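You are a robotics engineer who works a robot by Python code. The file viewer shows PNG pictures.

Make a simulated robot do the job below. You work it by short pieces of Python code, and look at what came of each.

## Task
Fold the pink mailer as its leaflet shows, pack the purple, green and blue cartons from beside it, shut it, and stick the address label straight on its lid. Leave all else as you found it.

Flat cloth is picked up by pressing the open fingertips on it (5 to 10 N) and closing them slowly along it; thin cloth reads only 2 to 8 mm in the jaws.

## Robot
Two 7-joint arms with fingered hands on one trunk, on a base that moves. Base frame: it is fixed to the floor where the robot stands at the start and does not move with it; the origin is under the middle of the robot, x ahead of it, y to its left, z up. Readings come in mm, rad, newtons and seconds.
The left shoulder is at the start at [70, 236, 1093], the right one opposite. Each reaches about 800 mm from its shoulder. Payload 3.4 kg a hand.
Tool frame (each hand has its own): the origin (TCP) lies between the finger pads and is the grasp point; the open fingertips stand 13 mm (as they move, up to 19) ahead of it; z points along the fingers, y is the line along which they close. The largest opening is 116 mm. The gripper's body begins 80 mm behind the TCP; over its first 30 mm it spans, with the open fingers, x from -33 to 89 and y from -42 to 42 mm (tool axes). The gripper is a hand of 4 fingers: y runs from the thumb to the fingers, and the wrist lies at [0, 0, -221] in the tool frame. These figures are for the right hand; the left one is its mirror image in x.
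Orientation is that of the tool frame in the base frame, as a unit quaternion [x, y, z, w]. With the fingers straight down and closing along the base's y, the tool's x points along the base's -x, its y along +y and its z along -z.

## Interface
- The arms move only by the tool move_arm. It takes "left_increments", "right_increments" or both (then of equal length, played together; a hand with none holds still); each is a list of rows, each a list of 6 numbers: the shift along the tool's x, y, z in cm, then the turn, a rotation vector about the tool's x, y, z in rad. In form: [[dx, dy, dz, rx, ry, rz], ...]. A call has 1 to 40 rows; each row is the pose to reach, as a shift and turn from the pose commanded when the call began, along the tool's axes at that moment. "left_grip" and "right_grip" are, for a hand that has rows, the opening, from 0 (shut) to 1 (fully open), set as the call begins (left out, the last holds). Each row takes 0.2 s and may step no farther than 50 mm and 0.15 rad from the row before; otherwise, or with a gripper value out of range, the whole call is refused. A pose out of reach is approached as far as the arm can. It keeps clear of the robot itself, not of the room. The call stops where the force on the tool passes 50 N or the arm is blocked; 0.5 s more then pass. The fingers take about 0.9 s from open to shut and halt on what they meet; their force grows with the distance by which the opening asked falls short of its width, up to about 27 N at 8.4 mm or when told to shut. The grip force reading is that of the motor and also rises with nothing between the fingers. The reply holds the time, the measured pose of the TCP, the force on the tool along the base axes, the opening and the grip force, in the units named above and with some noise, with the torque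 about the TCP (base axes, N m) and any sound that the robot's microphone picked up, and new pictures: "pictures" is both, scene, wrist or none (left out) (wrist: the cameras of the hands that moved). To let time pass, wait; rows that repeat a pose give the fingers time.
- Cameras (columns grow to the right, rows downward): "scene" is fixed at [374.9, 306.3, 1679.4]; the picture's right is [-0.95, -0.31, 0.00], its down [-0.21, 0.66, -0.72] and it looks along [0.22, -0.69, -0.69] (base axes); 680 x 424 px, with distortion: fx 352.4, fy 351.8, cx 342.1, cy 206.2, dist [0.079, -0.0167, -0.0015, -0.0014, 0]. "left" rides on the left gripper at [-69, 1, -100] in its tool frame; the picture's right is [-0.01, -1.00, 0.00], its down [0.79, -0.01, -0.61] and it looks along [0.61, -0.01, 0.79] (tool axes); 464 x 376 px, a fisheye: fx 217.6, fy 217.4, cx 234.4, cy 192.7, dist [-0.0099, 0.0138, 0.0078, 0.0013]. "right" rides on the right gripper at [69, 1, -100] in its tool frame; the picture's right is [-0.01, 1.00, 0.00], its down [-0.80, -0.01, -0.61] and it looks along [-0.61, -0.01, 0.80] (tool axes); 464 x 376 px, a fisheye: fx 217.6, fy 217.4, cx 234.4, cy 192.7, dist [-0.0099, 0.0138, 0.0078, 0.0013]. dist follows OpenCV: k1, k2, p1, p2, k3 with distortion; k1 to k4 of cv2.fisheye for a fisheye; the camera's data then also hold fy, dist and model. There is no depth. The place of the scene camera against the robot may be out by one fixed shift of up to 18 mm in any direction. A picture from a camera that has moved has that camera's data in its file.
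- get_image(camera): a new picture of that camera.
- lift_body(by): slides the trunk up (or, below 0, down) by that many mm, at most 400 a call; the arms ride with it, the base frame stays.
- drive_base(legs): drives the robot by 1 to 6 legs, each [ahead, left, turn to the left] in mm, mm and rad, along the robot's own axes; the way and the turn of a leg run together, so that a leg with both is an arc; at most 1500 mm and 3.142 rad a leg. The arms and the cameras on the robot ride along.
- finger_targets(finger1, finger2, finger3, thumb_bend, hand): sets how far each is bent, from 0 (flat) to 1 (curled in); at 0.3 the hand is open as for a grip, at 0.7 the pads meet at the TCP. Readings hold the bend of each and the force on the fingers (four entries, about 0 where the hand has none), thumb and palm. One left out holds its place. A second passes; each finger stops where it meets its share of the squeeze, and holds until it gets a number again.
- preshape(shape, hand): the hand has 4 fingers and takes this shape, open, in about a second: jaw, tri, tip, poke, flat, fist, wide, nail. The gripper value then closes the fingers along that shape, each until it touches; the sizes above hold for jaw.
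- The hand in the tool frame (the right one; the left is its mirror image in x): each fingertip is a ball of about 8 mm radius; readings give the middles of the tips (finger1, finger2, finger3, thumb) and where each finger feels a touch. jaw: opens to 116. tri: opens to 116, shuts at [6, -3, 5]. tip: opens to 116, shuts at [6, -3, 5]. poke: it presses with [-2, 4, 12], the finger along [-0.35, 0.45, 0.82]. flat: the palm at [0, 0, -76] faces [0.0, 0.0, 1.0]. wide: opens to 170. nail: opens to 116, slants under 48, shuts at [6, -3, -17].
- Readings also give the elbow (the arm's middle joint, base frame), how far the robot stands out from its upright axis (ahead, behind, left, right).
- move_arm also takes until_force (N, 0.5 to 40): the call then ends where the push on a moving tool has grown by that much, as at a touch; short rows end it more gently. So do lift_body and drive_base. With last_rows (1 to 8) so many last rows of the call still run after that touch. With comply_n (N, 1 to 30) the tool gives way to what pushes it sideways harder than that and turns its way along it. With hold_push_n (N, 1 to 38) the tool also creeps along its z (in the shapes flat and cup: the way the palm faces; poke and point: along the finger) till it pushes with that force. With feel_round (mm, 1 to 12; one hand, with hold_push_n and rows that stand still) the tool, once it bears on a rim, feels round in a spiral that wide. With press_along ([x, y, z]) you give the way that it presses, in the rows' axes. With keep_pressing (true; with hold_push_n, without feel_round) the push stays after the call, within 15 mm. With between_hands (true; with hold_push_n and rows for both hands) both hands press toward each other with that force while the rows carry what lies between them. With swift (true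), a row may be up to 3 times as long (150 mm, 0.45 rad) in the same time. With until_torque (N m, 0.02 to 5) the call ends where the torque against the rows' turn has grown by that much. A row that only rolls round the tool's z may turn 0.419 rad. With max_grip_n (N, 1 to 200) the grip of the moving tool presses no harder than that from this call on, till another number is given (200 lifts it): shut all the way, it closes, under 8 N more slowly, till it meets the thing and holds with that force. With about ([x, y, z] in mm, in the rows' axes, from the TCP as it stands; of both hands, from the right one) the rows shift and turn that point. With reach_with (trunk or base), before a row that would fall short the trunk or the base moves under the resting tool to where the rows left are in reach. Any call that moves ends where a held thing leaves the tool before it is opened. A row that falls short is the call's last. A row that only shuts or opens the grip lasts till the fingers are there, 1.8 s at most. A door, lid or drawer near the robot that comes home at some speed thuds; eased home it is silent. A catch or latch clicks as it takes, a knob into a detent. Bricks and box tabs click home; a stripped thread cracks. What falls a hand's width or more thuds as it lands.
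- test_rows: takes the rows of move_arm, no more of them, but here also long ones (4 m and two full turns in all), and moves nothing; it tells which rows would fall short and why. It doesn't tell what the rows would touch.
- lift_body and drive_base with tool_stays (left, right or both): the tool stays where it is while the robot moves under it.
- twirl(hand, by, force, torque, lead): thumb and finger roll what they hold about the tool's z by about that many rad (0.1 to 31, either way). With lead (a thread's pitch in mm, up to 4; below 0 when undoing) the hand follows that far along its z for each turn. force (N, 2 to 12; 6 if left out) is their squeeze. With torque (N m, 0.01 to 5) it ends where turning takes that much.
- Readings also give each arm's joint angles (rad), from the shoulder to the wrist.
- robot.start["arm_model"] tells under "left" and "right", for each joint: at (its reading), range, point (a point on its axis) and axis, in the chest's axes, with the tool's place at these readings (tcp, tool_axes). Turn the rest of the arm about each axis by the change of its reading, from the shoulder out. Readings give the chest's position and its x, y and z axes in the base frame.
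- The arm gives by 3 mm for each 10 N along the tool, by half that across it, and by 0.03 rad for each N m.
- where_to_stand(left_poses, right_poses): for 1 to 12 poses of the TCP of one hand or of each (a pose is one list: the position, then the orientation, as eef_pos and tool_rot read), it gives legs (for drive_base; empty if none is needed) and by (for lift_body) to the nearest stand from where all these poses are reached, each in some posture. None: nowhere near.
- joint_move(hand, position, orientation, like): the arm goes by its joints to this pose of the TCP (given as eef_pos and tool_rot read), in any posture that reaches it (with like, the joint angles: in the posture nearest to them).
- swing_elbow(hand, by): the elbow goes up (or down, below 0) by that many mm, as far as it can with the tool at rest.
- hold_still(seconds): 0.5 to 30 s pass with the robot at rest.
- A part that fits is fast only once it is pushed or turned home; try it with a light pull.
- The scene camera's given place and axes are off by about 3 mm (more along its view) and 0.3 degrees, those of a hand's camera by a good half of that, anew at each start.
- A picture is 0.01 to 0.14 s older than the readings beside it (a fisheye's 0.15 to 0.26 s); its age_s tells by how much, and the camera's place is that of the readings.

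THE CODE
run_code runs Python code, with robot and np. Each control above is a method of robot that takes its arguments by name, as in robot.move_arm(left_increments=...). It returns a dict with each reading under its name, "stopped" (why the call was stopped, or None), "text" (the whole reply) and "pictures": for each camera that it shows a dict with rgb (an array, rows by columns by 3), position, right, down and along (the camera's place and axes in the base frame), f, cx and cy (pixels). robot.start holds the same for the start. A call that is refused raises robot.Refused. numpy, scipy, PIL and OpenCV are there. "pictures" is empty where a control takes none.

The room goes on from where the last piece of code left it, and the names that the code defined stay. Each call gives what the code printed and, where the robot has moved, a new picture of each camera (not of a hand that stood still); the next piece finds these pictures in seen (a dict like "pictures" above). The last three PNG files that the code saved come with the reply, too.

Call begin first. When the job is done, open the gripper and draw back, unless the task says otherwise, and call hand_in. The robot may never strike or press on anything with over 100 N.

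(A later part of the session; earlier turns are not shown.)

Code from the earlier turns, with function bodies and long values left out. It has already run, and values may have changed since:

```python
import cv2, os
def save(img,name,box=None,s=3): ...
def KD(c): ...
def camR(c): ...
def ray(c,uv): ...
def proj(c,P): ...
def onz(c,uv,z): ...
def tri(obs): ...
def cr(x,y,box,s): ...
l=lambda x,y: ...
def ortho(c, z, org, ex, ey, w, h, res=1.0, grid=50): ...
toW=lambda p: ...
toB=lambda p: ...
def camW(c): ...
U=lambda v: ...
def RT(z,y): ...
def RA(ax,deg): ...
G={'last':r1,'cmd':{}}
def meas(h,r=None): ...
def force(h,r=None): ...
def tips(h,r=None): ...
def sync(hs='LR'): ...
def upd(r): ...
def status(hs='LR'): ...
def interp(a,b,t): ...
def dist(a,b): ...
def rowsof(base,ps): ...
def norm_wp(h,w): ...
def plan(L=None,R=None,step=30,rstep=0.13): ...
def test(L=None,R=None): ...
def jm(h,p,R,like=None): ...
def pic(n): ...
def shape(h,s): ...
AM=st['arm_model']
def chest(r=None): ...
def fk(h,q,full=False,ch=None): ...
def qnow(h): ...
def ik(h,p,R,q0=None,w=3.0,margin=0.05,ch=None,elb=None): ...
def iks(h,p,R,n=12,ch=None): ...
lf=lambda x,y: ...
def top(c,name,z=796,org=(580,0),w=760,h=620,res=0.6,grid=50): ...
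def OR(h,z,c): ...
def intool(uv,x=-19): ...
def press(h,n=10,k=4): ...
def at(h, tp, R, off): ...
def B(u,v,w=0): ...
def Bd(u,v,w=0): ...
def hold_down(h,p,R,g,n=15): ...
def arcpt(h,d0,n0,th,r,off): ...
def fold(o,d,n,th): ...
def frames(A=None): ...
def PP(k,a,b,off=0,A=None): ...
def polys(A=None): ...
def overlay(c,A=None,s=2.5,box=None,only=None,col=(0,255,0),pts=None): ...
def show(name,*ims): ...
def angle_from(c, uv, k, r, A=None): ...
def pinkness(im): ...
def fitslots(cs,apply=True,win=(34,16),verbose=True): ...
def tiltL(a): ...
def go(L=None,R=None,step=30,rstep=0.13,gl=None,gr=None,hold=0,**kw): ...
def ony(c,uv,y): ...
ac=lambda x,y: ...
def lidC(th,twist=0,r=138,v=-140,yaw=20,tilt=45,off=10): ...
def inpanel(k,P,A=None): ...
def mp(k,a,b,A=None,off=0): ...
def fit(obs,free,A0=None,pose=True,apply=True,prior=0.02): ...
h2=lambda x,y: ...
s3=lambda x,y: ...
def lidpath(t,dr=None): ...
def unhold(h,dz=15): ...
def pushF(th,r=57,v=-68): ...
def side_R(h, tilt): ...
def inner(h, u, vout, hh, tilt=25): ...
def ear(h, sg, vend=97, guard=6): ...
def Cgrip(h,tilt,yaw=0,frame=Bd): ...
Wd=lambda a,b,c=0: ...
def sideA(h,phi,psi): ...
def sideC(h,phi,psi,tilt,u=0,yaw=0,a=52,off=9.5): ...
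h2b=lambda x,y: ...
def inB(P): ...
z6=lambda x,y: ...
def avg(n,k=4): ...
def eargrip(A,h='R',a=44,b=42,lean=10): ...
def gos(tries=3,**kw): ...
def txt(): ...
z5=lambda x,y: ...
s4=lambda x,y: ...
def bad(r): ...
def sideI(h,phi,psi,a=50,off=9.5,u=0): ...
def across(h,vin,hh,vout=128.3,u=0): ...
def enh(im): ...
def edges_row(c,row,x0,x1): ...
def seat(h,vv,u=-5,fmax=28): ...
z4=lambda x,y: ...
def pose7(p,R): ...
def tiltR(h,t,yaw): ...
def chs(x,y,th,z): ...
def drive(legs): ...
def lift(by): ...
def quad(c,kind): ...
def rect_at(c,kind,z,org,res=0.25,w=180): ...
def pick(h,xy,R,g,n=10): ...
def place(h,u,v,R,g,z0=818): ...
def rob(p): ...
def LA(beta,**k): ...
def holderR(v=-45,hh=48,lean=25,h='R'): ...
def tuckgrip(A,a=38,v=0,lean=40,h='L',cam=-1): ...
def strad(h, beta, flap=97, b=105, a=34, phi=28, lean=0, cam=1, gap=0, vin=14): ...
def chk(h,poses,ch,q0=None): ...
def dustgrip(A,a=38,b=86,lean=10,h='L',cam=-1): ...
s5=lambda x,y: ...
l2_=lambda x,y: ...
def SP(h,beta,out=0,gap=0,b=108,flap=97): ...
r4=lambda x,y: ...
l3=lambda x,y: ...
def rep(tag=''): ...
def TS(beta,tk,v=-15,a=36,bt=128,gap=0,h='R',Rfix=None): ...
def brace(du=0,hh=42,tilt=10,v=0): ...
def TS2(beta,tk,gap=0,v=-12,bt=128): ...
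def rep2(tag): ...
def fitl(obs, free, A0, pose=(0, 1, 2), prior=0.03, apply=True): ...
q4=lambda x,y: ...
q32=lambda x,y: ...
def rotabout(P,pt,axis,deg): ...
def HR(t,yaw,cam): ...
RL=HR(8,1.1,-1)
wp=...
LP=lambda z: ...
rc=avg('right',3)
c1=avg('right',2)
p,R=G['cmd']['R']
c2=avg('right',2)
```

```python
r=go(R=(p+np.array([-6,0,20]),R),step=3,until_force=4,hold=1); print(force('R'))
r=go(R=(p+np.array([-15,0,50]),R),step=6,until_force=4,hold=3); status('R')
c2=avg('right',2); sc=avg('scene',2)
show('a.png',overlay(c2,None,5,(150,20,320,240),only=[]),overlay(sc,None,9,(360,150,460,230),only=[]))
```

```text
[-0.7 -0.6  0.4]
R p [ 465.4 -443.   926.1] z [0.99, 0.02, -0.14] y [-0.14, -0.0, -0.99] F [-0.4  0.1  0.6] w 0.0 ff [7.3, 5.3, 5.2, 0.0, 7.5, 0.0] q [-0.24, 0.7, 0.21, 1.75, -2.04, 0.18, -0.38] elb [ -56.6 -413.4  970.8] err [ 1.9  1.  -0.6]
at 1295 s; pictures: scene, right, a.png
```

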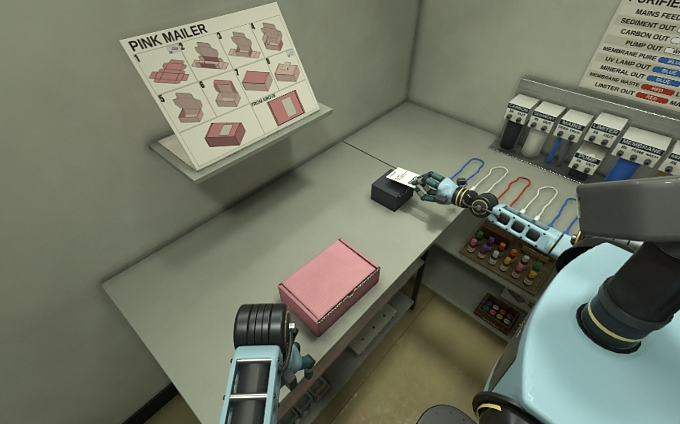

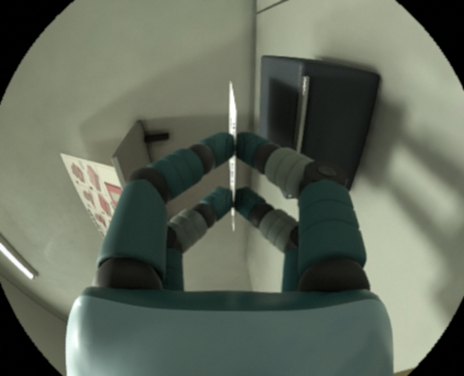

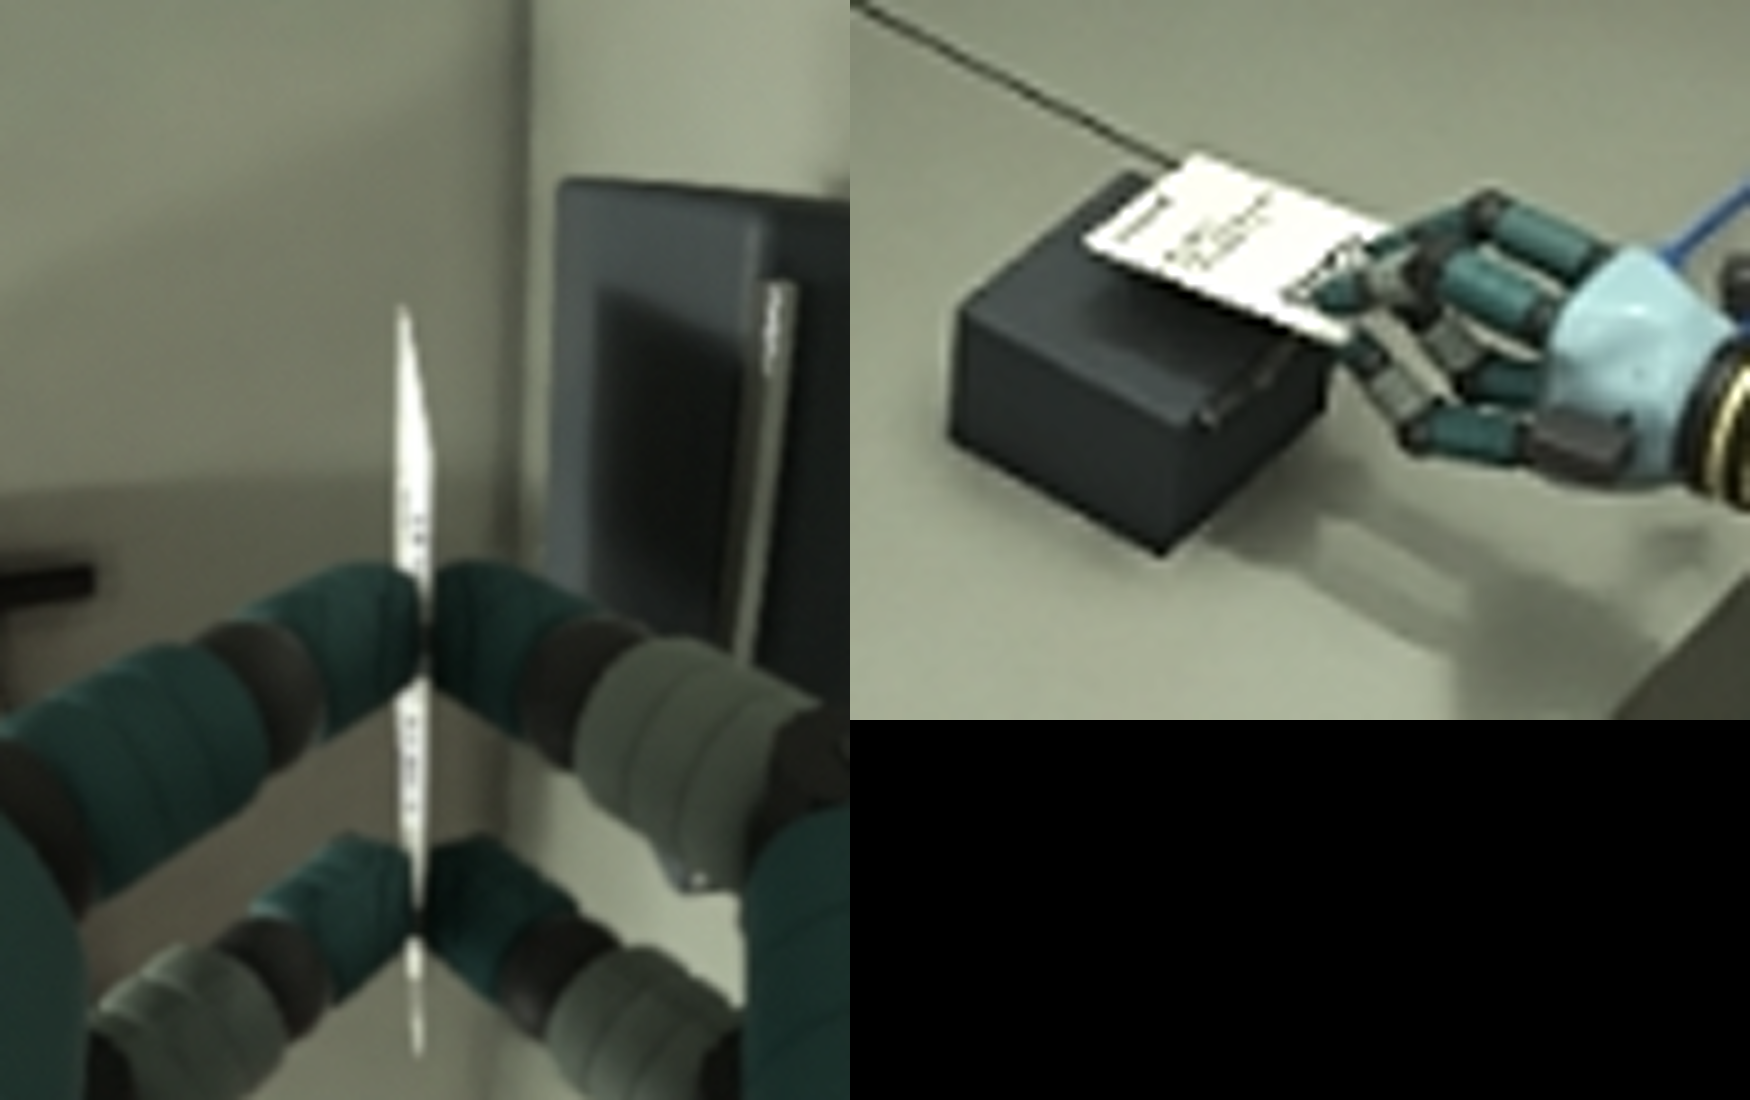

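```python
import inspect
r=robot.hold_still(seconds=0.5); G['last']=r
status()
cS=avg('scene',3); cR=avg('right',2); cL=avg('left',2)
show('a.png',cv2.resize(cS['rgb'],None,fx=2,fy=2,interpolation=cv2.INTER_CUBIC))
show('b.png',cv2.resize(cR['rgb'],None,fx=2,fy=2,interpolation=cv2.INTER_CUBIC),cv2.resize(cL['rgb'],None,fx=2,fy=2,interpolation=cv2.INTER_CUBIC))
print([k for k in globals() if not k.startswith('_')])
```

```text
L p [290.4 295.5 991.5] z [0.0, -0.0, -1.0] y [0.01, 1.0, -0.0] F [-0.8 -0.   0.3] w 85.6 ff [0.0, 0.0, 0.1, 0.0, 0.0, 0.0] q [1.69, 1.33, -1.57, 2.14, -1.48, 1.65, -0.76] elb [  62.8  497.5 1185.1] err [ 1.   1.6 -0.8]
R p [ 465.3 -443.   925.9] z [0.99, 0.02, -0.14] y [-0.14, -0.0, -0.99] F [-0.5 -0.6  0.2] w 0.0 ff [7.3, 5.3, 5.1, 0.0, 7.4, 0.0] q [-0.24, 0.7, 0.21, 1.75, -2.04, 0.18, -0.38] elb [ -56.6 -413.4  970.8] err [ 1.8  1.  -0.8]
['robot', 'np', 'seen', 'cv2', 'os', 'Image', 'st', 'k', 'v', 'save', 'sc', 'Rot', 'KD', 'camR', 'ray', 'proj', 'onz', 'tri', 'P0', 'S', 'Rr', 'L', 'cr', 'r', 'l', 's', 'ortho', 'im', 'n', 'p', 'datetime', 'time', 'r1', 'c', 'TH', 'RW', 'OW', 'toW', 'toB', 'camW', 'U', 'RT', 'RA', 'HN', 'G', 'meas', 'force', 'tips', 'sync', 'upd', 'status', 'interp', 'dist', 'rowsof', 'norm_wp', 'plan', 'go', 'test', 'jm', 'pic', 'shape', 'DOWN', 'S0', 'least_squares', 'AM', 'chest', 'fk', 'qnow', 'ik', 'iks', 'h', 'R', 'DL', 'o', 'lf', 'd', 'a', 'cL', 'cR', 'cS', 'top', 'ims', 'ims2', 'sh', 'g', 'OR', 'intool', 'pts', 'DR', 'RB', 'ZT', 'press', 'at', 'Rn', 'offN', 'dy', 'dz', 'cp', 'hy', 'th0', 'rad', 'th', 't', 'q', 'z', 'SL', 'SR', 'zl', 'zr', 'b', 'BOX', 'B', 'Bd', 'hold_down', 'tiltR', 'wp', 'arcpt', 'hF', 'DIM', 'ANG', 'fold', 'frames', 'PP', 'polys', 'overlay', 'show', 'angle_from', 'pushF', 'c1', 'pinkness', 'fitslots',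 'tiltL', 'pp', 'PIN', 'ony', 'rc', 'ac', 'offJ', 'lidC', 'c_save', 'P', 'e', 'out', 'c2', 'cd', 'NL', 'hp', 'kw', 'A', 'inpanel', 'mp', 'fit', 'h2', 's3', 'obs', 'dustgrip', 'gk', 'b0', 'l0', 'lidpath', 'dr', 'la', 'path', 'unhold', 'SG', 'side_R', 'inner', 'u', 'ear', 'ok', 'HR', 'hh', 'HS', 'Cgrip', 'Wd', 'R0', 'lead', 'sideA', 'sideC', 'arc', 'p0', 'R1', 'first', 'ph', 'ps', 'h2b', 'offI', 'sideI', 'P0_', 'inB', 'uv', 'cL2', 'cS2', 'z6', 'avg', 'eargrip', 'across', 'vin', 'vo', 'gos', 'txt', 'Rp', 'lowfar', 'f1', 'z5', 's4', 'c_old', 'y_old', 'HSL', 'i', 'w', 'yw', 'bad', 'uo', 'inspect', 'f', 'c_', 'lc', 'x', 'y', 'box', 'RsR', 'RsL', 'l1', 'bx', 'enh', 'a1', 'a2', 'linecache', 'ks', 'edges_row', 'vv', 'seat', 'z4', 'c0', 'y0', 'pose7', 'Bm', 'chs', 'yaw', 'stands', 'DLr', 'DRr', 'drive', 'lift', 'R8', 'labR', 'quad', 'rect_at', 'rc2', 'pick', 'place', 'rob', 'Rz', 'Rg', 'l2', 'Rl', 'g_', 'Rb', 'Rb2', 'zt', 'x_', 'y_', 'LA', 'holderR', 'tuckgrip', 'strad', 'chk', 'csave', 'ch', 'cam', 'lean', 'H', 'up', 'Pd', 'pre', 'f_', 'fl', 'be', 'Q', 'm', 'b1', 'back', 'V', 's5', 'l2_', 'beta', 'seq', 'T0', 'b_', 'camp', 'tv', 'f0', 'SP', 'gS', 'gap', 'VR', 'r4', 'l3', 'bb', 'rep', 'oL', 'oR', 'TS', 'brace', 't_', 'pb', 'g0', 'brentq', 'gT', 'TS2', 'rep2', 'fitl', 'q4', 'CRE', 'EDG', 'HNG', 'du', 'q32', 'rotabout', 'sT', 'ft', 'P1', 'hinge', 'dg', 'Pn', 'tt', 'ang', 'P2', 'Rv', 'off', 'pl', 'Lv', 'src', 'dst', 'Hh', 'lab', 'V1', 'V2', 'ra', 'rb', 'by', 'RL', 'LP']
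at 1296 s; pictures: scene, a.png, b.png
```

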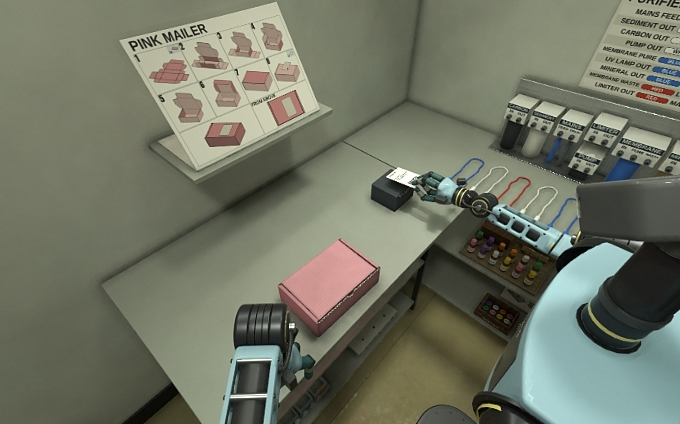

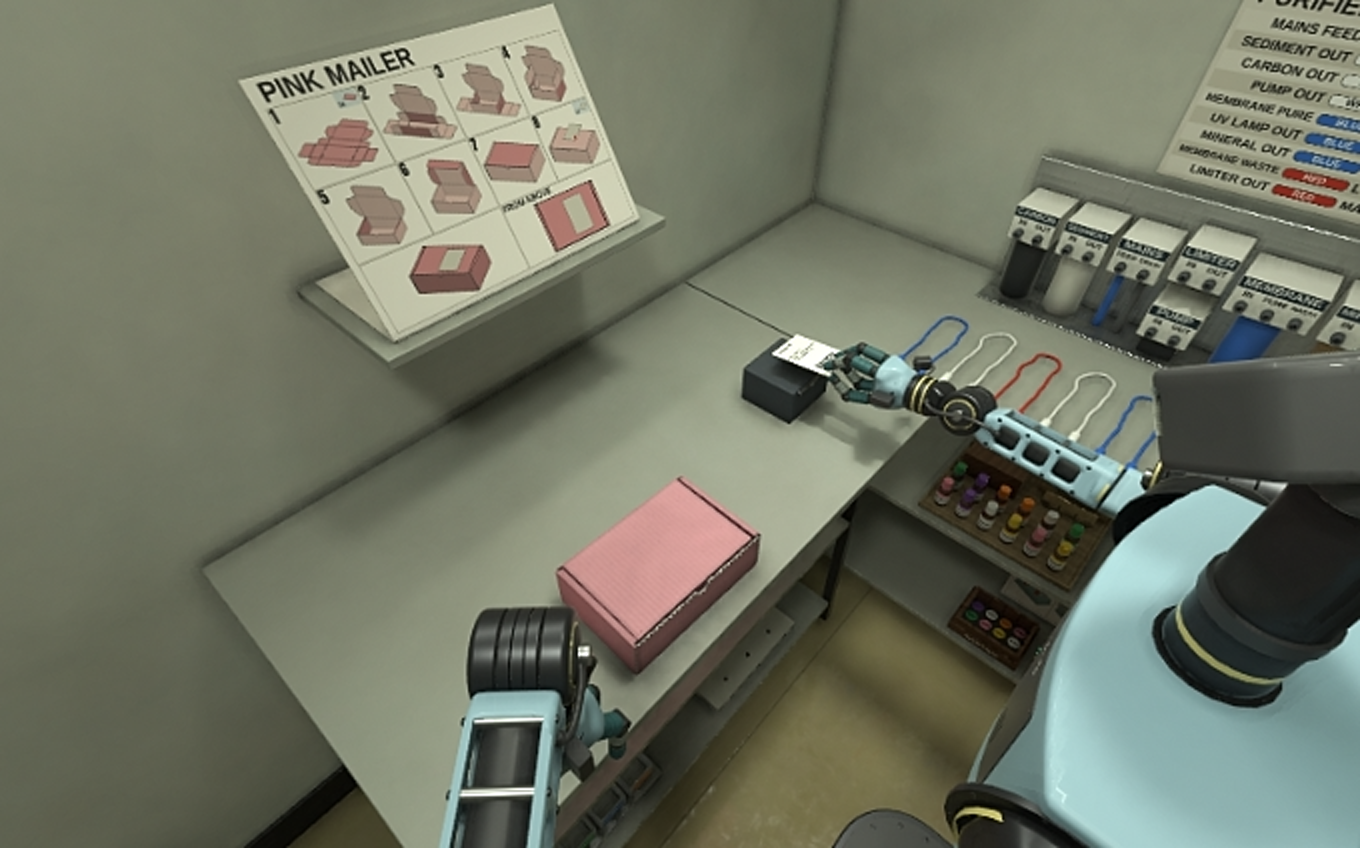

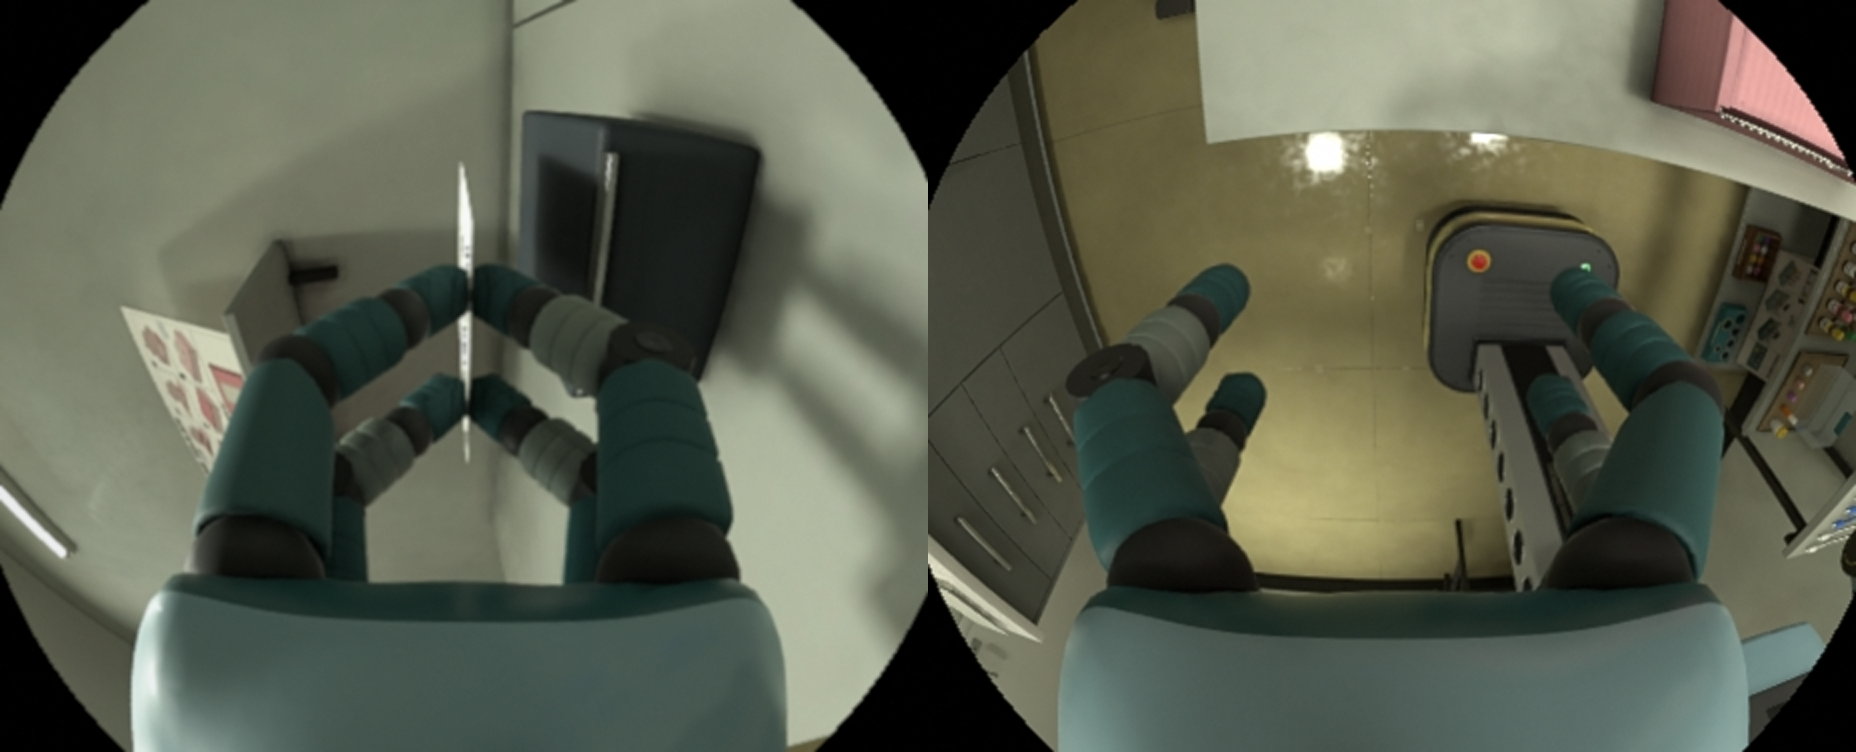

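```python
sync('LR')
wpR=[((430,-400,945),HR(14,0,-1)),((420,-330,950),HR(20,0,-1)),((410,-150,960),HR(27,-2,-1)),((410,-17,950),HR(27,-2,-1))]
test(R=wpR)
```

```text
right hand would fall short: row 3, 4 (row 3: the arm would meet the robot's body; short by 142.0 mm and 0.087 rad; another posture of the arm reaches the last pose; with reach_with the robot looks for a place from which the rows are in reach)
right fingertips at the last pose, as now bent (base frame): [[527.0, -247.0, 941.0], [544.0, -213.0, 942.0], [549.0, -216.0, 953.0], [533.0, -249.0, 952.0]]
at 1296 s; pictures: scene
```

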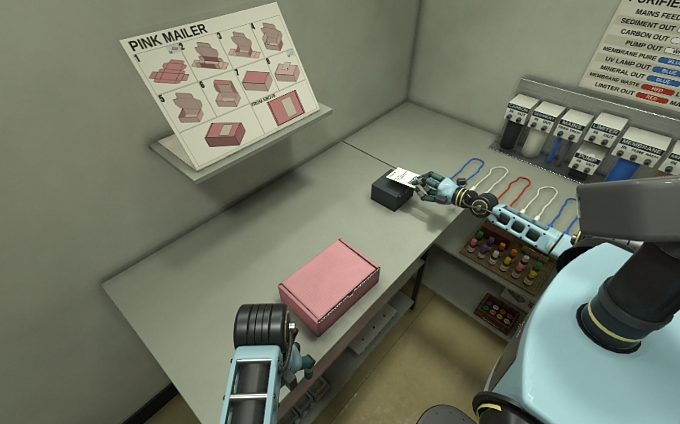

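```python
r=go(R=[((440,-420,950),HR(12,0,-1)),((430,-350,965),HR(20,0,-1))],step=20,rstep=0.06,until_force=5)
status('R')
tgt=[((410,-150,960),HR(27,-2,-1)),((410,-17,950),HR(27,-2,-1)),((412,-17,920),HR(25,-2,-1)),((350,-17,950),HR(25,-2,-1))]
test(R=tgt)
for el in (900,1000,1100,1200):
    q=qnow('R')
    print('elb',el)
    for P in [G['cmd']['R']]+tgt:
        q,e=ik('R',np.array(P[0],float),P[1],q,w=0.3,margin=0.08,elb=el); pts=fk('R',q,True)[2]
        print('   ',np.round(P[0]),round(e,1),np.round(q,2),np.round(pts[3]))
print(AM['right']['range'])
```

```text
R p [ 428.3 -349.8  964.6] z [0.94, -0.0, -0.34] y [-0.34, -0.0, -0.94] F [-0.1 -0.4 -0.2] w 0.0 ff [7.2, 5.2, 5.2, 0.1, 7.4, 0.1] q [-0.19, 0.31, 0.29, 2.21, -2.68, 0.85, -0.05] elb [ -57.8 -321.5  919.8] err [-1.7  0.2 -0.4]
right hand would fall short: row 1, 2, 3, 4 (row 1: joint 5 at its end (1 is at the shoulder); short by 151.0 mm and 0.087 rad; another posture of the arm reaches the last pose; with reach_with the robot looks for a place from which the rows are in reach)
right fingertips at the last pose, as now bent (base frame): [[473.0, -223.0, 941.0], [490.0, -189.0, 942.0], [494.0, -191.0, 953.0], [478.0, -224.0, 952.0]]
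elb 900
    [ 430. -350.  965.] 0.0 [-0.1 -0.   0.4  2.2 -2.7  1.  -0.4] [ -25. -237.  902.]
    [ 410 -150  960] 65.4 [-0.3 -0.3  0.1  2.3 -2.8  0.9 -0.5] [ -80. -146.  919.]
    [410 -17 950] 102.9 [-0.4 -0.3 -0.2  2.1 -2.8  0.5 -0.6] [-103. -138.  926.]
    [412 -17 920] 92.0 [-0.4 -0.3 -0.2  2.  -2.8  0.3 -0.7] [-106. -138.  927.]
    [350 -17 950] 92.8 [-0.7 -0.3 -0.4  2.2 -2.8  0.2 -0.8] [-181. -134.  964.]
elb 1000
    [ 430. -350.  965.] 0.1 [-0.3  0.7  0.2  2.2 -2.8  0.7  0.4] [ -69. -410.  970.]
    [ 410 -150  960] 7.8 [ 2.1  0.5 -2.5  2.3 -2.8  1.3  2.3] [ 189. -355. 1277.]
    [410 -17 950] 0.2 [ 1.6  0.3 -2.   2.  -2.8  1.6  2. ] [ 234. -286. 1178.]
    [412 -17 920] 0.2 [ 1.7  0.2 -2.2  2.  -2.8  1.5  2.2] [ 238. -257. 1191.]
    [350 -17 950] 0.2 [ 1.6  0.2 -2.1  2.2 -2.8  1.8  2.2] [ 237. -266. 1183.]
elb 1100
    [ 430. -350.  965.] 0.3 [-0.3  0.7  0.2  2.2 -2.8  0.7  0.4] [ -69. -412.  972.]
    [ 410 -150  960] 7.8 [ 2.1  0.5 -2.5  2.3 -2.8  1.3  2.3] [ 189. -355. 1277.]
    [410 -17 950] 0.1 [ 1.6  0.3 -2.   2.  -2.8  1.6  2. ] [ 234. -286. 1178.]
    [412 -17 920] 0.1 [ 1.7  0.2 -2.2  2.  -2.8  1.5  2.2] [ 238. -257. 1191.]
    [350 -17 950] 0.1 [ 1.6  0.2 -2.1  2.2 -2.8  1.8  2.2] [ 237. -266. 1183.]
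elb 1200
    [ 430. -350.  965.] 0.5 [-0.3  0.7  0.2  2.2 -2.8  0.7  0.4] [ -69. -413.  973.]
    [ 410 -150  960] 7.8 [ 2.1  0.5 -2.5  2.3 -2.8  1.3  2.3] [ 189. -355. 1277.]
    [410 -17 950] 0.0 [ 1.7  0.2 -2.1  2.  -2.7  1.5  2.1] [ 235. -275. 1200.]
    [412 -17 920] 0.0 [ 1.7  0.1 -2.2  2.  -2.8  1.5  2.3] [ 238. -250. 1200.]
    [350 -17 950] 0.0 [ 1.7  0.2 -2.1  2.2 -2.7  1.7  2.2] [ 238. -256. 1200.]
[[-1.15192, 2.96706], [-0.40143, 2.56563], [-2.56563, 2.56563], [0.03491, 2.51327], [-2.86234, 2.86234], [-2.00713, 2.00713], [-3.00197, 3.00197]]
at 1301 s; pictures: scene, right
```

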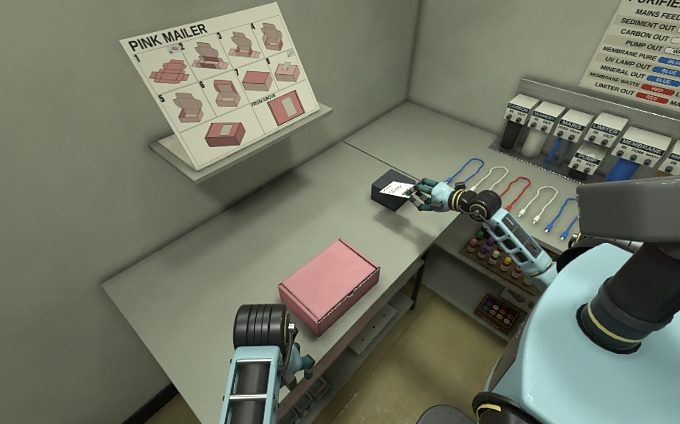

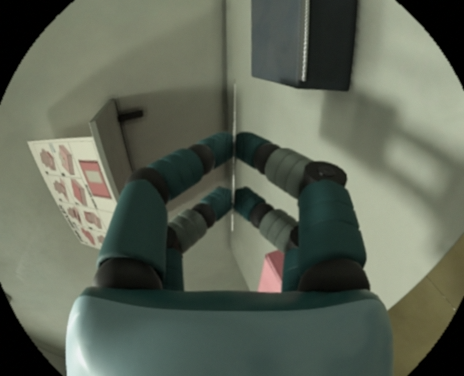

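```python
q=qnow('R'); print(q)
qf=q.copy(); qf[4]+=np.pi; qf[5]*=-1; qf[6]=-2.9
for el in (950,1050,1150):
    qq=qf.copy(); print('elb',el)
    for P in [G['cmd']['R']]+tgt:
        qq,e=ik('R',np.array(P[0],float),P[1],qq,w=0.3,margin=0.12,elb=el); pts=fk('R',qq,True)[2]
        print('   ',np.round(P[0]),round(e,1),np.round(qq,2).tolist(),np.round(pts[3]))
# near-singular poses for a flip
for p in [(460,-430,980),(470,-400,1000),(480,-400,1020)]:
    for t in (0,-10,-20):
        qq,e=ik('R',np.array(p,float),HR(t,0,-1),q,w=0.3,margin=0.12,elb=1000); print(p,t,round(e,1),np.round(qq,2).tolist())
```

```text
[-0.2  0.3  0.3  2.2 -2.7  0.8 -0.1]
elb 950
    [ 430. -350.  965.] 0.0 [-0.26, 0.58, 0.22, 2.2, 0.4, -0.74, -2.88] [ -67. -387.  952.]
    [ 410 -150  960] 0.0 [-0.11, -0.04, -0.32, 2.31, -0.37, -1.15, -2.88] [ -38. -213.  902.]
    [410 -17 950] 0.0 [-0.07, -0.28, -0.63, 2.03, -0.8, -1.12, -2.67] [ -29. -139.  917.]
    [412 -17 920] 0.0 [-0.14, -0.28, -0.59, 1.96, -0.86, -0.96, -2.61] [ -47. -140.  917.]
    [350 -17 950] 0.0 [-0.35, -0.28, -0.74, 2.19, -0.98, -1.01, -2.67] [-102. -137.  927.]
elb 1050
    [ 430. -350.  965.] 0.0 [-0.38, 1.09, 0.09, 2.2, 0.12, -0.61, -2.15] [ -56. -474. 1050.]
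    [ 410 -150  960] 0.0 [0.8, 0.9, -1.24, 2.31, -0.04, -1.4, -1.75] [ 108. -429. 1050.]
    [410 -17 950] 0.0 [1.06, 0.4, -1.54, 2.03, -0.02, -1.64, -1.59] [ 194. -314. 1050.]
    [412 -17 920] 0.0 [1.08, 0.4, -1.66, 1.96, -0.09, -1.6, -1.48] [ 195. -312. 1050.]
    [350 -17 950] 0.0 [1.08, 0.39, -1.68, 2.19, -0.09, -1.82, -1.48] [ 196. -311. 1050.]
elb 1150
    [ 430. -350.  965.] 0.0 [-0.4, 1.52, -0.06, 2.2, -0.19, -0.63, -1.47] [ -17. -504. 1150.]
    [ 410 -150  960] 0.0 [1.48, 0.89, -1.92, 2.31, 0.11, -1.39, -1.36] [ 154. -429. 1150.]
    [410 -17 950] 0.0 [1.51, 0.34, -1.93, 2.03, 0.28, -1.59, -1.21] [ 230. -298. 1150.]
    [412 -17 920] 0.0 [1.52, 0.27, -2.06, 1.96, 0.23, -1.57, -1.08] [ 234. -282. 1150.]
    [350 -17 950] 0.0 [1.52, 0.28, -2.0, 2.19, 0.25, -1.79, -1.08] [ 234. -283. 1150.]
(460, -430, 980) 0 0.0 [-0.29, 0.73, 0.22, 1.86, -2.74, 0.08, 0.36]
(460, -430, 980) -10 0.0 [-0.28, 0.87, 0.04, 1.75, -1.95, -0.32, -0.35]
(460, -430, 980) -20 0.0 [-0.17, 0.9, -0.15, 1.61, -2.08, -0.62, -0.2]
(470, -400, 1000) 0 0.0 [-0.21, 0.64, 0.2, 1.94, -2.74, 0.21, 0.28]
(470, -400, 1000) -10 0.0 [-0.19, 0.56, 0.18, 1.84, 0.33, 0.05, -2.88]
(470, -400, 1000) -20 0.0 [-0.12, 0.9, -0.19, 1.7, -1.91, -0.58, -0.4]
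(480, -400, 1020) 0 0.0 [-0.16, 0.67, 0.2, 1.95, -2.74, 0.27, 0.31]
(480, -400, 1020) -10 0.0 [-0.14, 0.58, 0.18, 1.85, -2.74, 0.01, 0.2]
(480, -400, 1020) -20 0.0 [-0.09, 0.89, -0.16, 1.72, -1.87, -0.52, -0.44]
at 1301 s; pictures: none, as the robot has not moved
```

```python
Pf=(np.array([465.,-400,1015]),HR(-4,0,-1))
test(R=[Pf])
r=go(R=[Pf],step=20,rstep=0.06,until_force=5); status('R')
q=qnow('R')
qf=q.copy(); qf[4]=0.1; qf[5]=-abs(q[5]); qf[6]=-2.5
P2=(np.array([450.,-370,1015]),HR(5,0,-1))
qq,e=ik('R',P2[0],P2[1],qf,w=0.3,margin=0.12,elb=1020); print(e,np.round(qq,2).tolist())
for s in np.linspace(0,1,9):
    p,R=fk('R',q+(qq-q)*s)[:2]; print(np.round(p),np.round(p+R[:,2]*115),np.round(R[:,1],2).tolist())
```

```text
every row is in reach
right fingertips at the last pose, as now bent (base frame): [[424.0, -621.0, 1008.0], [439.0, -586.0, 1009.0], [439.0, -586.0, 1021.0], [424.0, -620.0, 1021.0]]
R p [ 463.7 -400.5 1014.6] z [1.0, 0.0, 0.07] y [0.07, 0.0, -1.0] F [-0.1 -0.8  0.3] w 0.0 ff [7.2, 5.0, 4.9, 0.1, 7.4, 0.0] q [-0.19, 0.49, 0.29, 1.97, -2.33, 0.23, -0.25] elb [ -55.4 -372.8  936.1] err [-1.3 -0.5 -0.4]
1.5360702379323772e-05 [-0.34, 0.95, 0.15, 2.13, -0.15, -0.41, -2.05]
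[ 463. -399. 1017.] [ 578. -399. 1025.] [0.07, 0.0, -1.0]
[ 460. -383. 1040.] [ 573. -376. 1057.] [0.15, -0.01, -0.99]
[ 455. -375. 1060.] [ 567. -364. 1085.] [0.21, 0.0, -0.98]
[ 452. -372. 1074.] [ 562. -361. 1103.] [0.25, 0.01, -0.97]
[ 450. -373. 1081.] [ 561. -365. 1111.] [0.26, 0.02, -0.97]
[ 451. -376. 1078.] [ 562. -371. 1105.] [0.23, 0.03, -0.97]
[ 452. -378. 1066.] [ 566. -377. 1085.] [0.16, 0.03, -0.99]
[ 453. -377. 1044.] [ 568. -377. 1051.] [0.05, 0.02, -1.0]
[ 450. -370. 1015.] [ 565. -370. 1005.] [-0.09, -0.0, -1.0]
at 1305 s; pictures: scene, right
```

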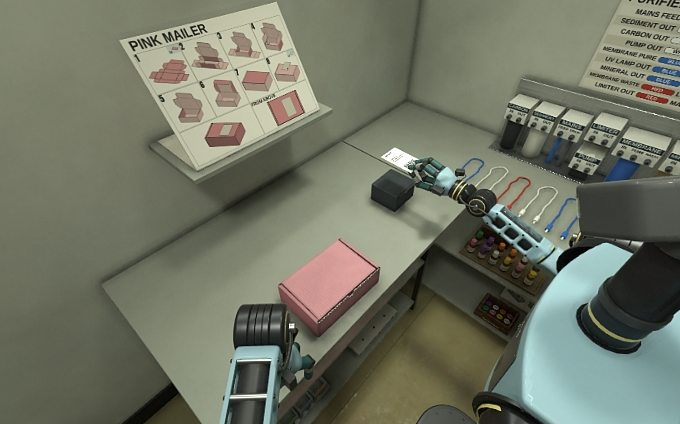

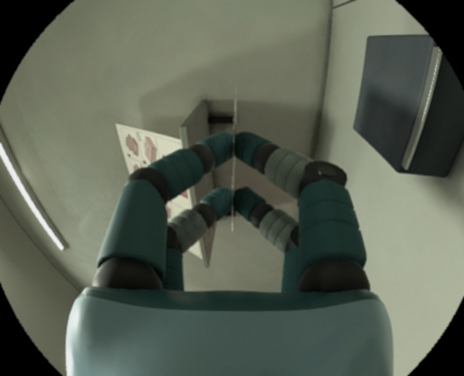

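```python
r=jm('R',P2[0],P2[1],like=qq); print(r['stopped']); status('R')
tgt=[((430,-260,1000),HR(15,-1,-1)),((410,-150,985),HR(22,-2,-1)),((410,-17,970),HR(25,-2,-1)),((412,-17,920),HR(25,-2,-1)),((350,-17,950),HR(25,-2,-1))]
test(R=tgt)
```

```text
Traceback (most recent call last):
  File "code185", line 1, in <module>
    r=jm('R',P2[0],P2[1],like=qq); print(r['stopped']); status('R')
  File "code6", line 88, in jm
    r=upd(robot.joint_move(**a)); sync(h); return r
          ~~~~~~~~~~~~~~~~^^^^^
Refused: it found no way there; nothing moved
at 1305 s; pictures: scene
```

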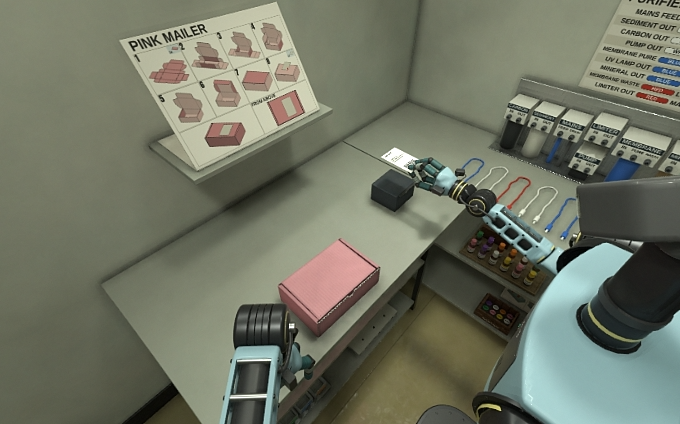

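```python
q=qnow('R'); qa=q.copy(); qa[5]=-0.45
qb=np.array([-0.3,0.8,0.15,2.1,-0.15,-0.5,-2.2])
QS=[q+(qa-q)*s for s in np.linspace(0,1,7)[1:]]+[qa+(qb-qa)*s for s in np.linspace(0,1,13)[1:]]
PS=[]
for qi in QS:
    p,R=fk('R',qi)[:2]; PS.append((p,R)); print(np.round(p),np.round(p+R[:,2]*115),'z',np.round(R[:,2],2).tolist(),'y',np.round(R[:,1],2).tolist())
test(R=PS)
```

```text
[ 460. -405. 1041.] [ 573. -408. 1061.] z [0.98, -0.02, 0.18] y [0.18, -0.0, -0.98]
[ 454. -411. 1065.] [ 564. -417. 1097.] z [0.96, -0.05, 0.28] y [0.28, -0.0, -0.96]
[ 446. -417. 1088.] [ 551. -426. 1132.] z [0.92, -0.08, 0.39] y [0.39, -0.01, -0.92]
[ 435. -423. 1109.] [ 535. -435. 1165.] z [0.87, -0.1, 0.48] y [0.49, -0.02, -0.87]
[ 421. -428. 1130.] [ 514. -443. 1196.] z [0.81, -0.13, 0.58] y [0.58, -0.03, -0.82]
[ 405. -433. 1148.] [ 490. -451. 1224.] z [0.74, -0.15, 0.66] y [0.66, -0.05, -0.75]
[ 407. -441. 1146.] [ 492. -464. 1219.] z [0.74, -0.2, 0.64] y [0.64, -0.05, -0.76]
[ 409. -448. 1141.] [ 497. -476. 1211.] z [0.76, -0.24, 0.61] y [0.61, -0.05, -0.79]
[ 413. -454. 1134.] [ 503. -486. 1199.] z [0.78, -0.27, 0.56] y [0.57, -0.04, -0.82]
[ 418. -458. 1124.] [ 511. -493. 1183.] z [0.8, -0.3, 0.51] y [0.53, -0.04, -0.85]
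[ 424. -460. 1113.] [ 520. -497. 1164.] z [0.83, -0.32, 0.45] y [0.47, -0.03, -0.88]
[ 430. -460. 1099.] [ 529. -498. 1143.] z [0.86, -0.33, 0.38] y [0.4, -0.01, -0.92]
[ 436. -457. 1084.] [ 538. -495. 1119.] z [0.89, -0.33, 0.3] y [0.32, -0.0, -0.95]
[ 441. -451. 1067.] [ 547. -487. 1093.] z [0.92, -0.32, 0.22] y [0.24, 0.01, -0.97]
[ 445. -442. 1050.] [ 554. -475. 1066.] z [0.95, -0.29, 0.14] y [0.15, 0.01, -0.99]
[ 449. -431. 1032.] [ 560. -459. 1038.] z [0.97, -0.25, 0.05] y [0.06, 0.01, -1.0]
[ 450. -416. 1014.] [ 563. -439. 1010.] z [0.98, -0.2, -0.03] y [-0.03, 0.01, -1.0]
[ 450. -400.  997.] [ 563. -415.  983.] z [0.98, -0.14, -0.11] y [-0.12, -0.0, -0.99]
every row is in reach
right fingertips at the last pose, as now bent (base frame): [[406.0, -613.0, 990.0], [427.0, -581.0, 990.0], [428.0, -581.0, 1002.0], [409.0, -613.0, 1002.0]]
at 1305 s; pictures: scene
```

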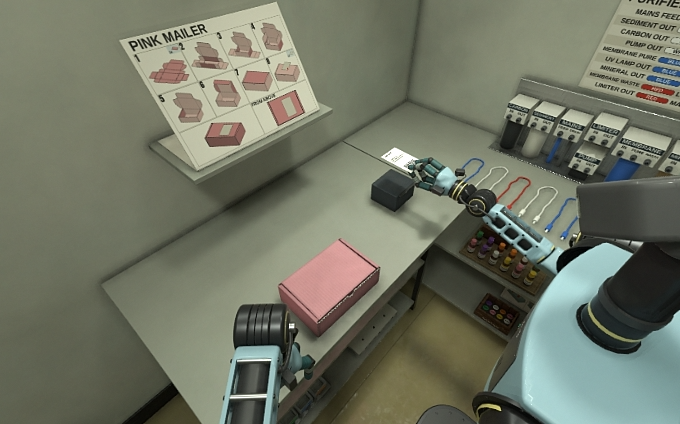

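```python
r=go(R=PS[:6],step=30,rstep=0.12); status('R')
if not r['stopped']:
    r=go(R=PS[6:],step=30,rstep=0.12); status('R')
tgt=[((430,-260,1000),HR(15,-1,-1)),((410,-150,985),HR(22,-2,-1)),((410,-17,970),HR(25,-2,-1)),((412,-17,920),HR(25,-2,-1)),((350,-17,950),HR(25,-2,-1))]
test(R=tgt)
```

```text
R p [ 405.5 -430.7 1148.6] z [0.74, -0.15, 0.66] y [0.66, -0.05, -0.75] F [-0.  -0.4 -0.4] w 0.0 ff [7.8, 4.6, 4.6, 0.0, 7.9, 0.0] q [-0.19, 0.48, 0.29, 1.98, -2.35, -0.44, -0.24] elb [ -55.4 -366.1  935.3] err [0.4 2.5 0.4]
R p [ 449.1 -399.4  997.6] z [0.98, -0.14, -0.12] y [-0.12, -0.01, -0.99] F [ 0.4 -1.   0.4] w 0.0 ff [7.8, 4.6, 4.4, 0.0, 7.9, 0.1] q [-0.03, -0.03, 0.47, 2.11, -2.6, 0.7, -0.5] elb [ -18.6 -238.5  903.1] err [-0.9  0.1  1. ]
right hand would fall short: row 1, 2, 3, 4, 5 (row 1: the arm would meet the robot's body; short by 49.0 mm and 0.07 rad; another posture of the arm reaches the last pose; with reach_with the robot looks for a place from which the rows are in reach)
right fingertips at the last pose, as now bent (base frame): [[473.0, -222.0, 941.0], [490.0, -189.0, 942.0], [494.0, -191.0, 953.0], [478.0, -224.0, 952.0]]
at 1310 s; pictures: scene, right
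```

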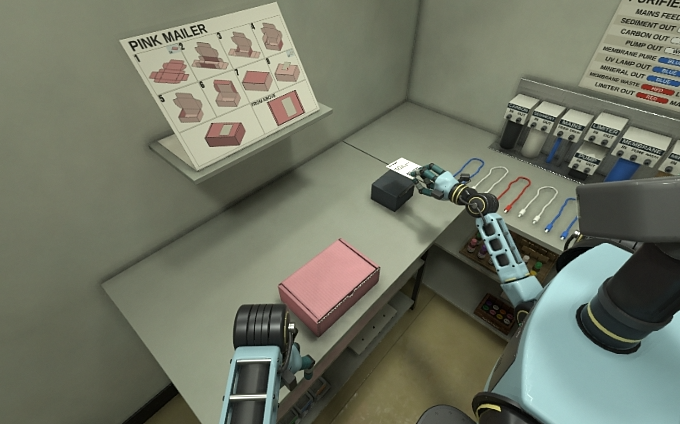

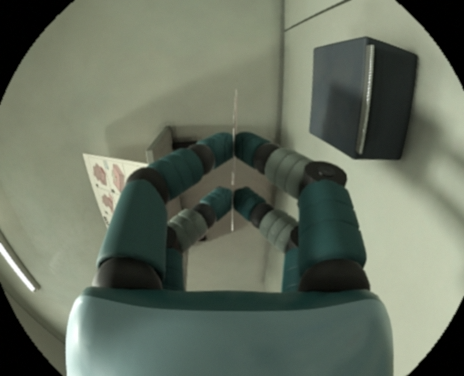

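```python
r=go(R=PS[5:-1][::-1],step=30,rstep=0.12); status('R')
print(qnow('R')[5])
```

```text
R p [ 403.8 -433.5 1148.2] z [0.74, -0.15, 0.66] y [0.66, -0.05, -0.75] F [-0.3  0.3  0.2] w 0.0 ff [7.7, 4.5, 4.2, 0.1, 7.7, 0.1] q [-0.2, 0.5, 0.28, 1.98, -2.3, -0.46, -0.27] elb [ -55.  -374.3  941.7] err [-1.4 -0.2 -0. ]
-0.456
at 1313 s; pictures: scene, right
```

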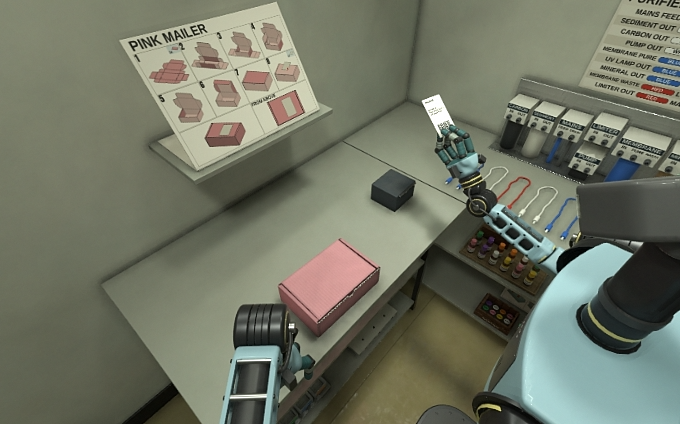

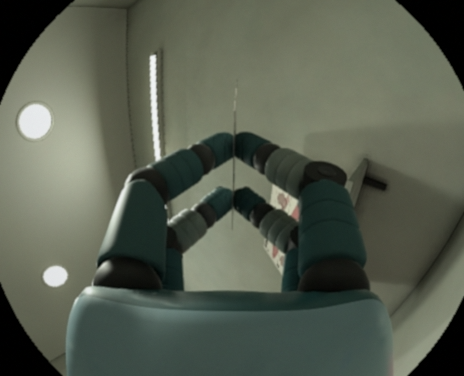

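```python
r=upd(robot.swing_elbow(hand='right',by=130)); sync('R'); status('R')
def WP(w,t,yw):
    R=HR(t,yw,-1); return (np.array(w,float)+221*R[:,2],R)
pth=[WP((245,-300,1030),-35,-30),WP((245,-250,1050),-10,-35),WP((240,-200,1060),15,-30),WP((220,-100,1070),22,-12),((410,-17,970),HR(25,-2,-1))]
for P in pth: print(np.round(P[0]),np.round(P[0]+115*P[1][:,2]))
chk('R',[(np.array(P[0],float),P[1]) for P in pth],None)
test(R=pth+[((412,-17,920),HR(25,-2,-1)),((350,-17,950),HR(25,-2,-1))])
```

```text
R p [ 403.7 -433.8 1148.3] z [0.73, -0.15, 0.66] y [0.66, -0.05, -0.75] F [-0.7  0.   0.3] w 0.0 ff [7.6, 4.1, 4.1, 0.1, 7.7, 0.0] q [-0.34, 1.16, 0.01, 1.98, -1.58, -1.02, -0.59] elb [ -48.2 -482.3 1063.6] err [0. 0. 0.]
[ 402. -391. 1157.] [ 483. -438. 1223.]
[ 423. -375. 1088.] [ 516. -440. 1108.]
[ 425. -307. 1003.] [ 521. -362.  973.]
[ 420. -143.  987.] [ 525. -165.  944.]
[410 -17 970] [514. -21. 921.]
   [ 402. -391. 1157.] z [ 0.7 -0.4  0.6] err 0.0 q [-0.1  0.9 -0.2  2.2 -1.3 -1.1 -1.4] elb [ -22. -446. 1006.]
   [ 423. -375. 1088.] z [ 0.8 -0.6  0.2] err 0.0 q [ 0.1  0.8 -0.3  2.2 -0.8 -1.2 -1.8] elb [   1. -419.  980.]
   [ 425. -307. 1003.] z [ 0.8 -0.5 -0.3] err 0.0 q [ 0.1  0.6 -0.4  2.3 -0.5 -1.4 -2.1] elb [  20. -382.  954.]
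   [ 420. -143.  987.] z [ 0.9 -0.2 -0.4] err 0.0 q [ 0.3  0.4 -0.7  2.2 -0.5 -1.5 -2.2] elb [  55. -316.  932.]
   [410. -17. 970.] z [ 0.9 -0.  -0.4] err 0.0 q [ 0.4  0.1 -0.9  2.  -0.5 -1.5 -2.2] elb [  77. -248.  926.]
every row is in reach
right fingertips at the last pose, as now bent (base frame): [[474.0, -222.0, 941.0], [492.0, -189.0, 942.0], [496.0, -191.0, 953.0], [479.0, -224.0, 951.0]]
at 1314 s; pictures: scene
```

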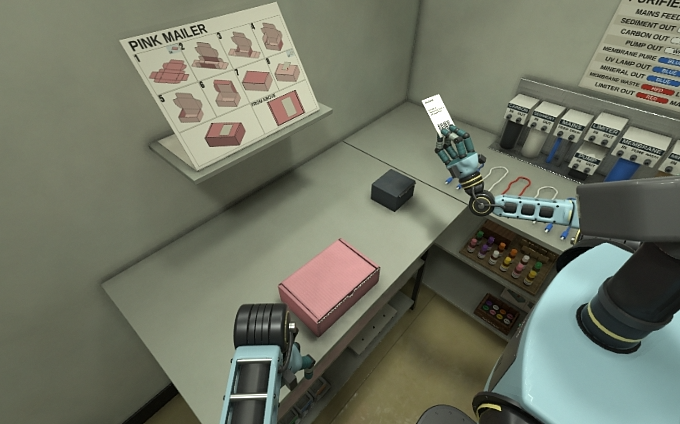

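```python
r=go(R=pth[:3],step=30,rstep=0.1); status('R')
def campose(h,cp,R):
    off=np.array([69 if h=='R' else -69,1,-100.]); return at(h,cp,R,off)
VL=campose('L',(450,20,1110),tiltR('L',30,-40)); print(VL[0])
test(L=[((330,220,1020),tiltR('L',15,-20)),VL])
```

```text
R p [ 426.8 -306.5 1002.2] z [0.84, -0.48, -0.26] y [-0.23, 0.13, -0.97] F [0.5 0.  0.1] w 0.0 ff [7.7, 4.2, 3.9, 0.0, 7.9, 0.0] q [0.1, 0.55, -0.38, 2.26, -0.55, -1.4, -2.14] elb [  15.9 -368.   941.6] err [ 2.   0.2 -0.6]
[441.9  25.5 988.9]
every row is in reach
left fingertips at the last pose, as now bent (base frame): [[634.0, -201.0, 994.0], [621.0, -171.0, 975.0], [531.0, -214.0, 975.0], [545.0, -244.0, 994.0]]
at 1319 s; pictures: scene, right
```

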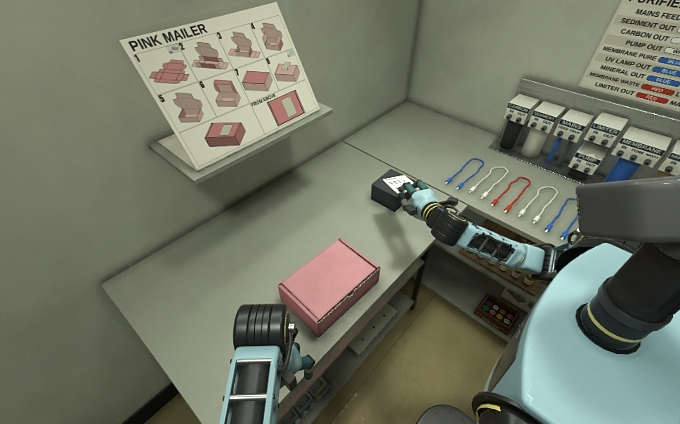

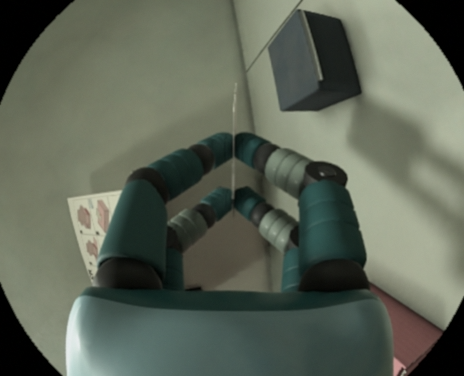

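```python
VL=campose('L',(420,50,1115),tiltR('L',25,-40))
r=go(L=[((330,220,1020),tiltR('L',15,-20)),VL],gl=1.0,until_force=6); status('L')
cL=avg('left',3); cS=avg('scene',3)
a=top(cL,None,z=876,org=(453,0),w=340,h=260,res=0.4,grid=20)
b=top(cS,None,z=876,org=(453,0),w=340,h=260,res=0.4,grid=20)
show('a.png',a,b)
show('b.png',overlay(cL,s=3,only=['Lid']))
```

```text
L p [402.4  61.9 996.5] z [0.32, -0.27, -0.91] y [0.64, 0.77, 0.0] F [0.7 0.7 0. ] w 114.6 ff [0.1, 0.0, 0.1, 0.0, 0.1, 0.0] q [1.58, 0.72, -1.51, 1.92, -1.77, 1.25, -1.03] elb [ 193.   393.4 1179. ] err [-1.4 -0.3  1.3]
at 1330 s; pictures: scene, left, a.png, b.png
```

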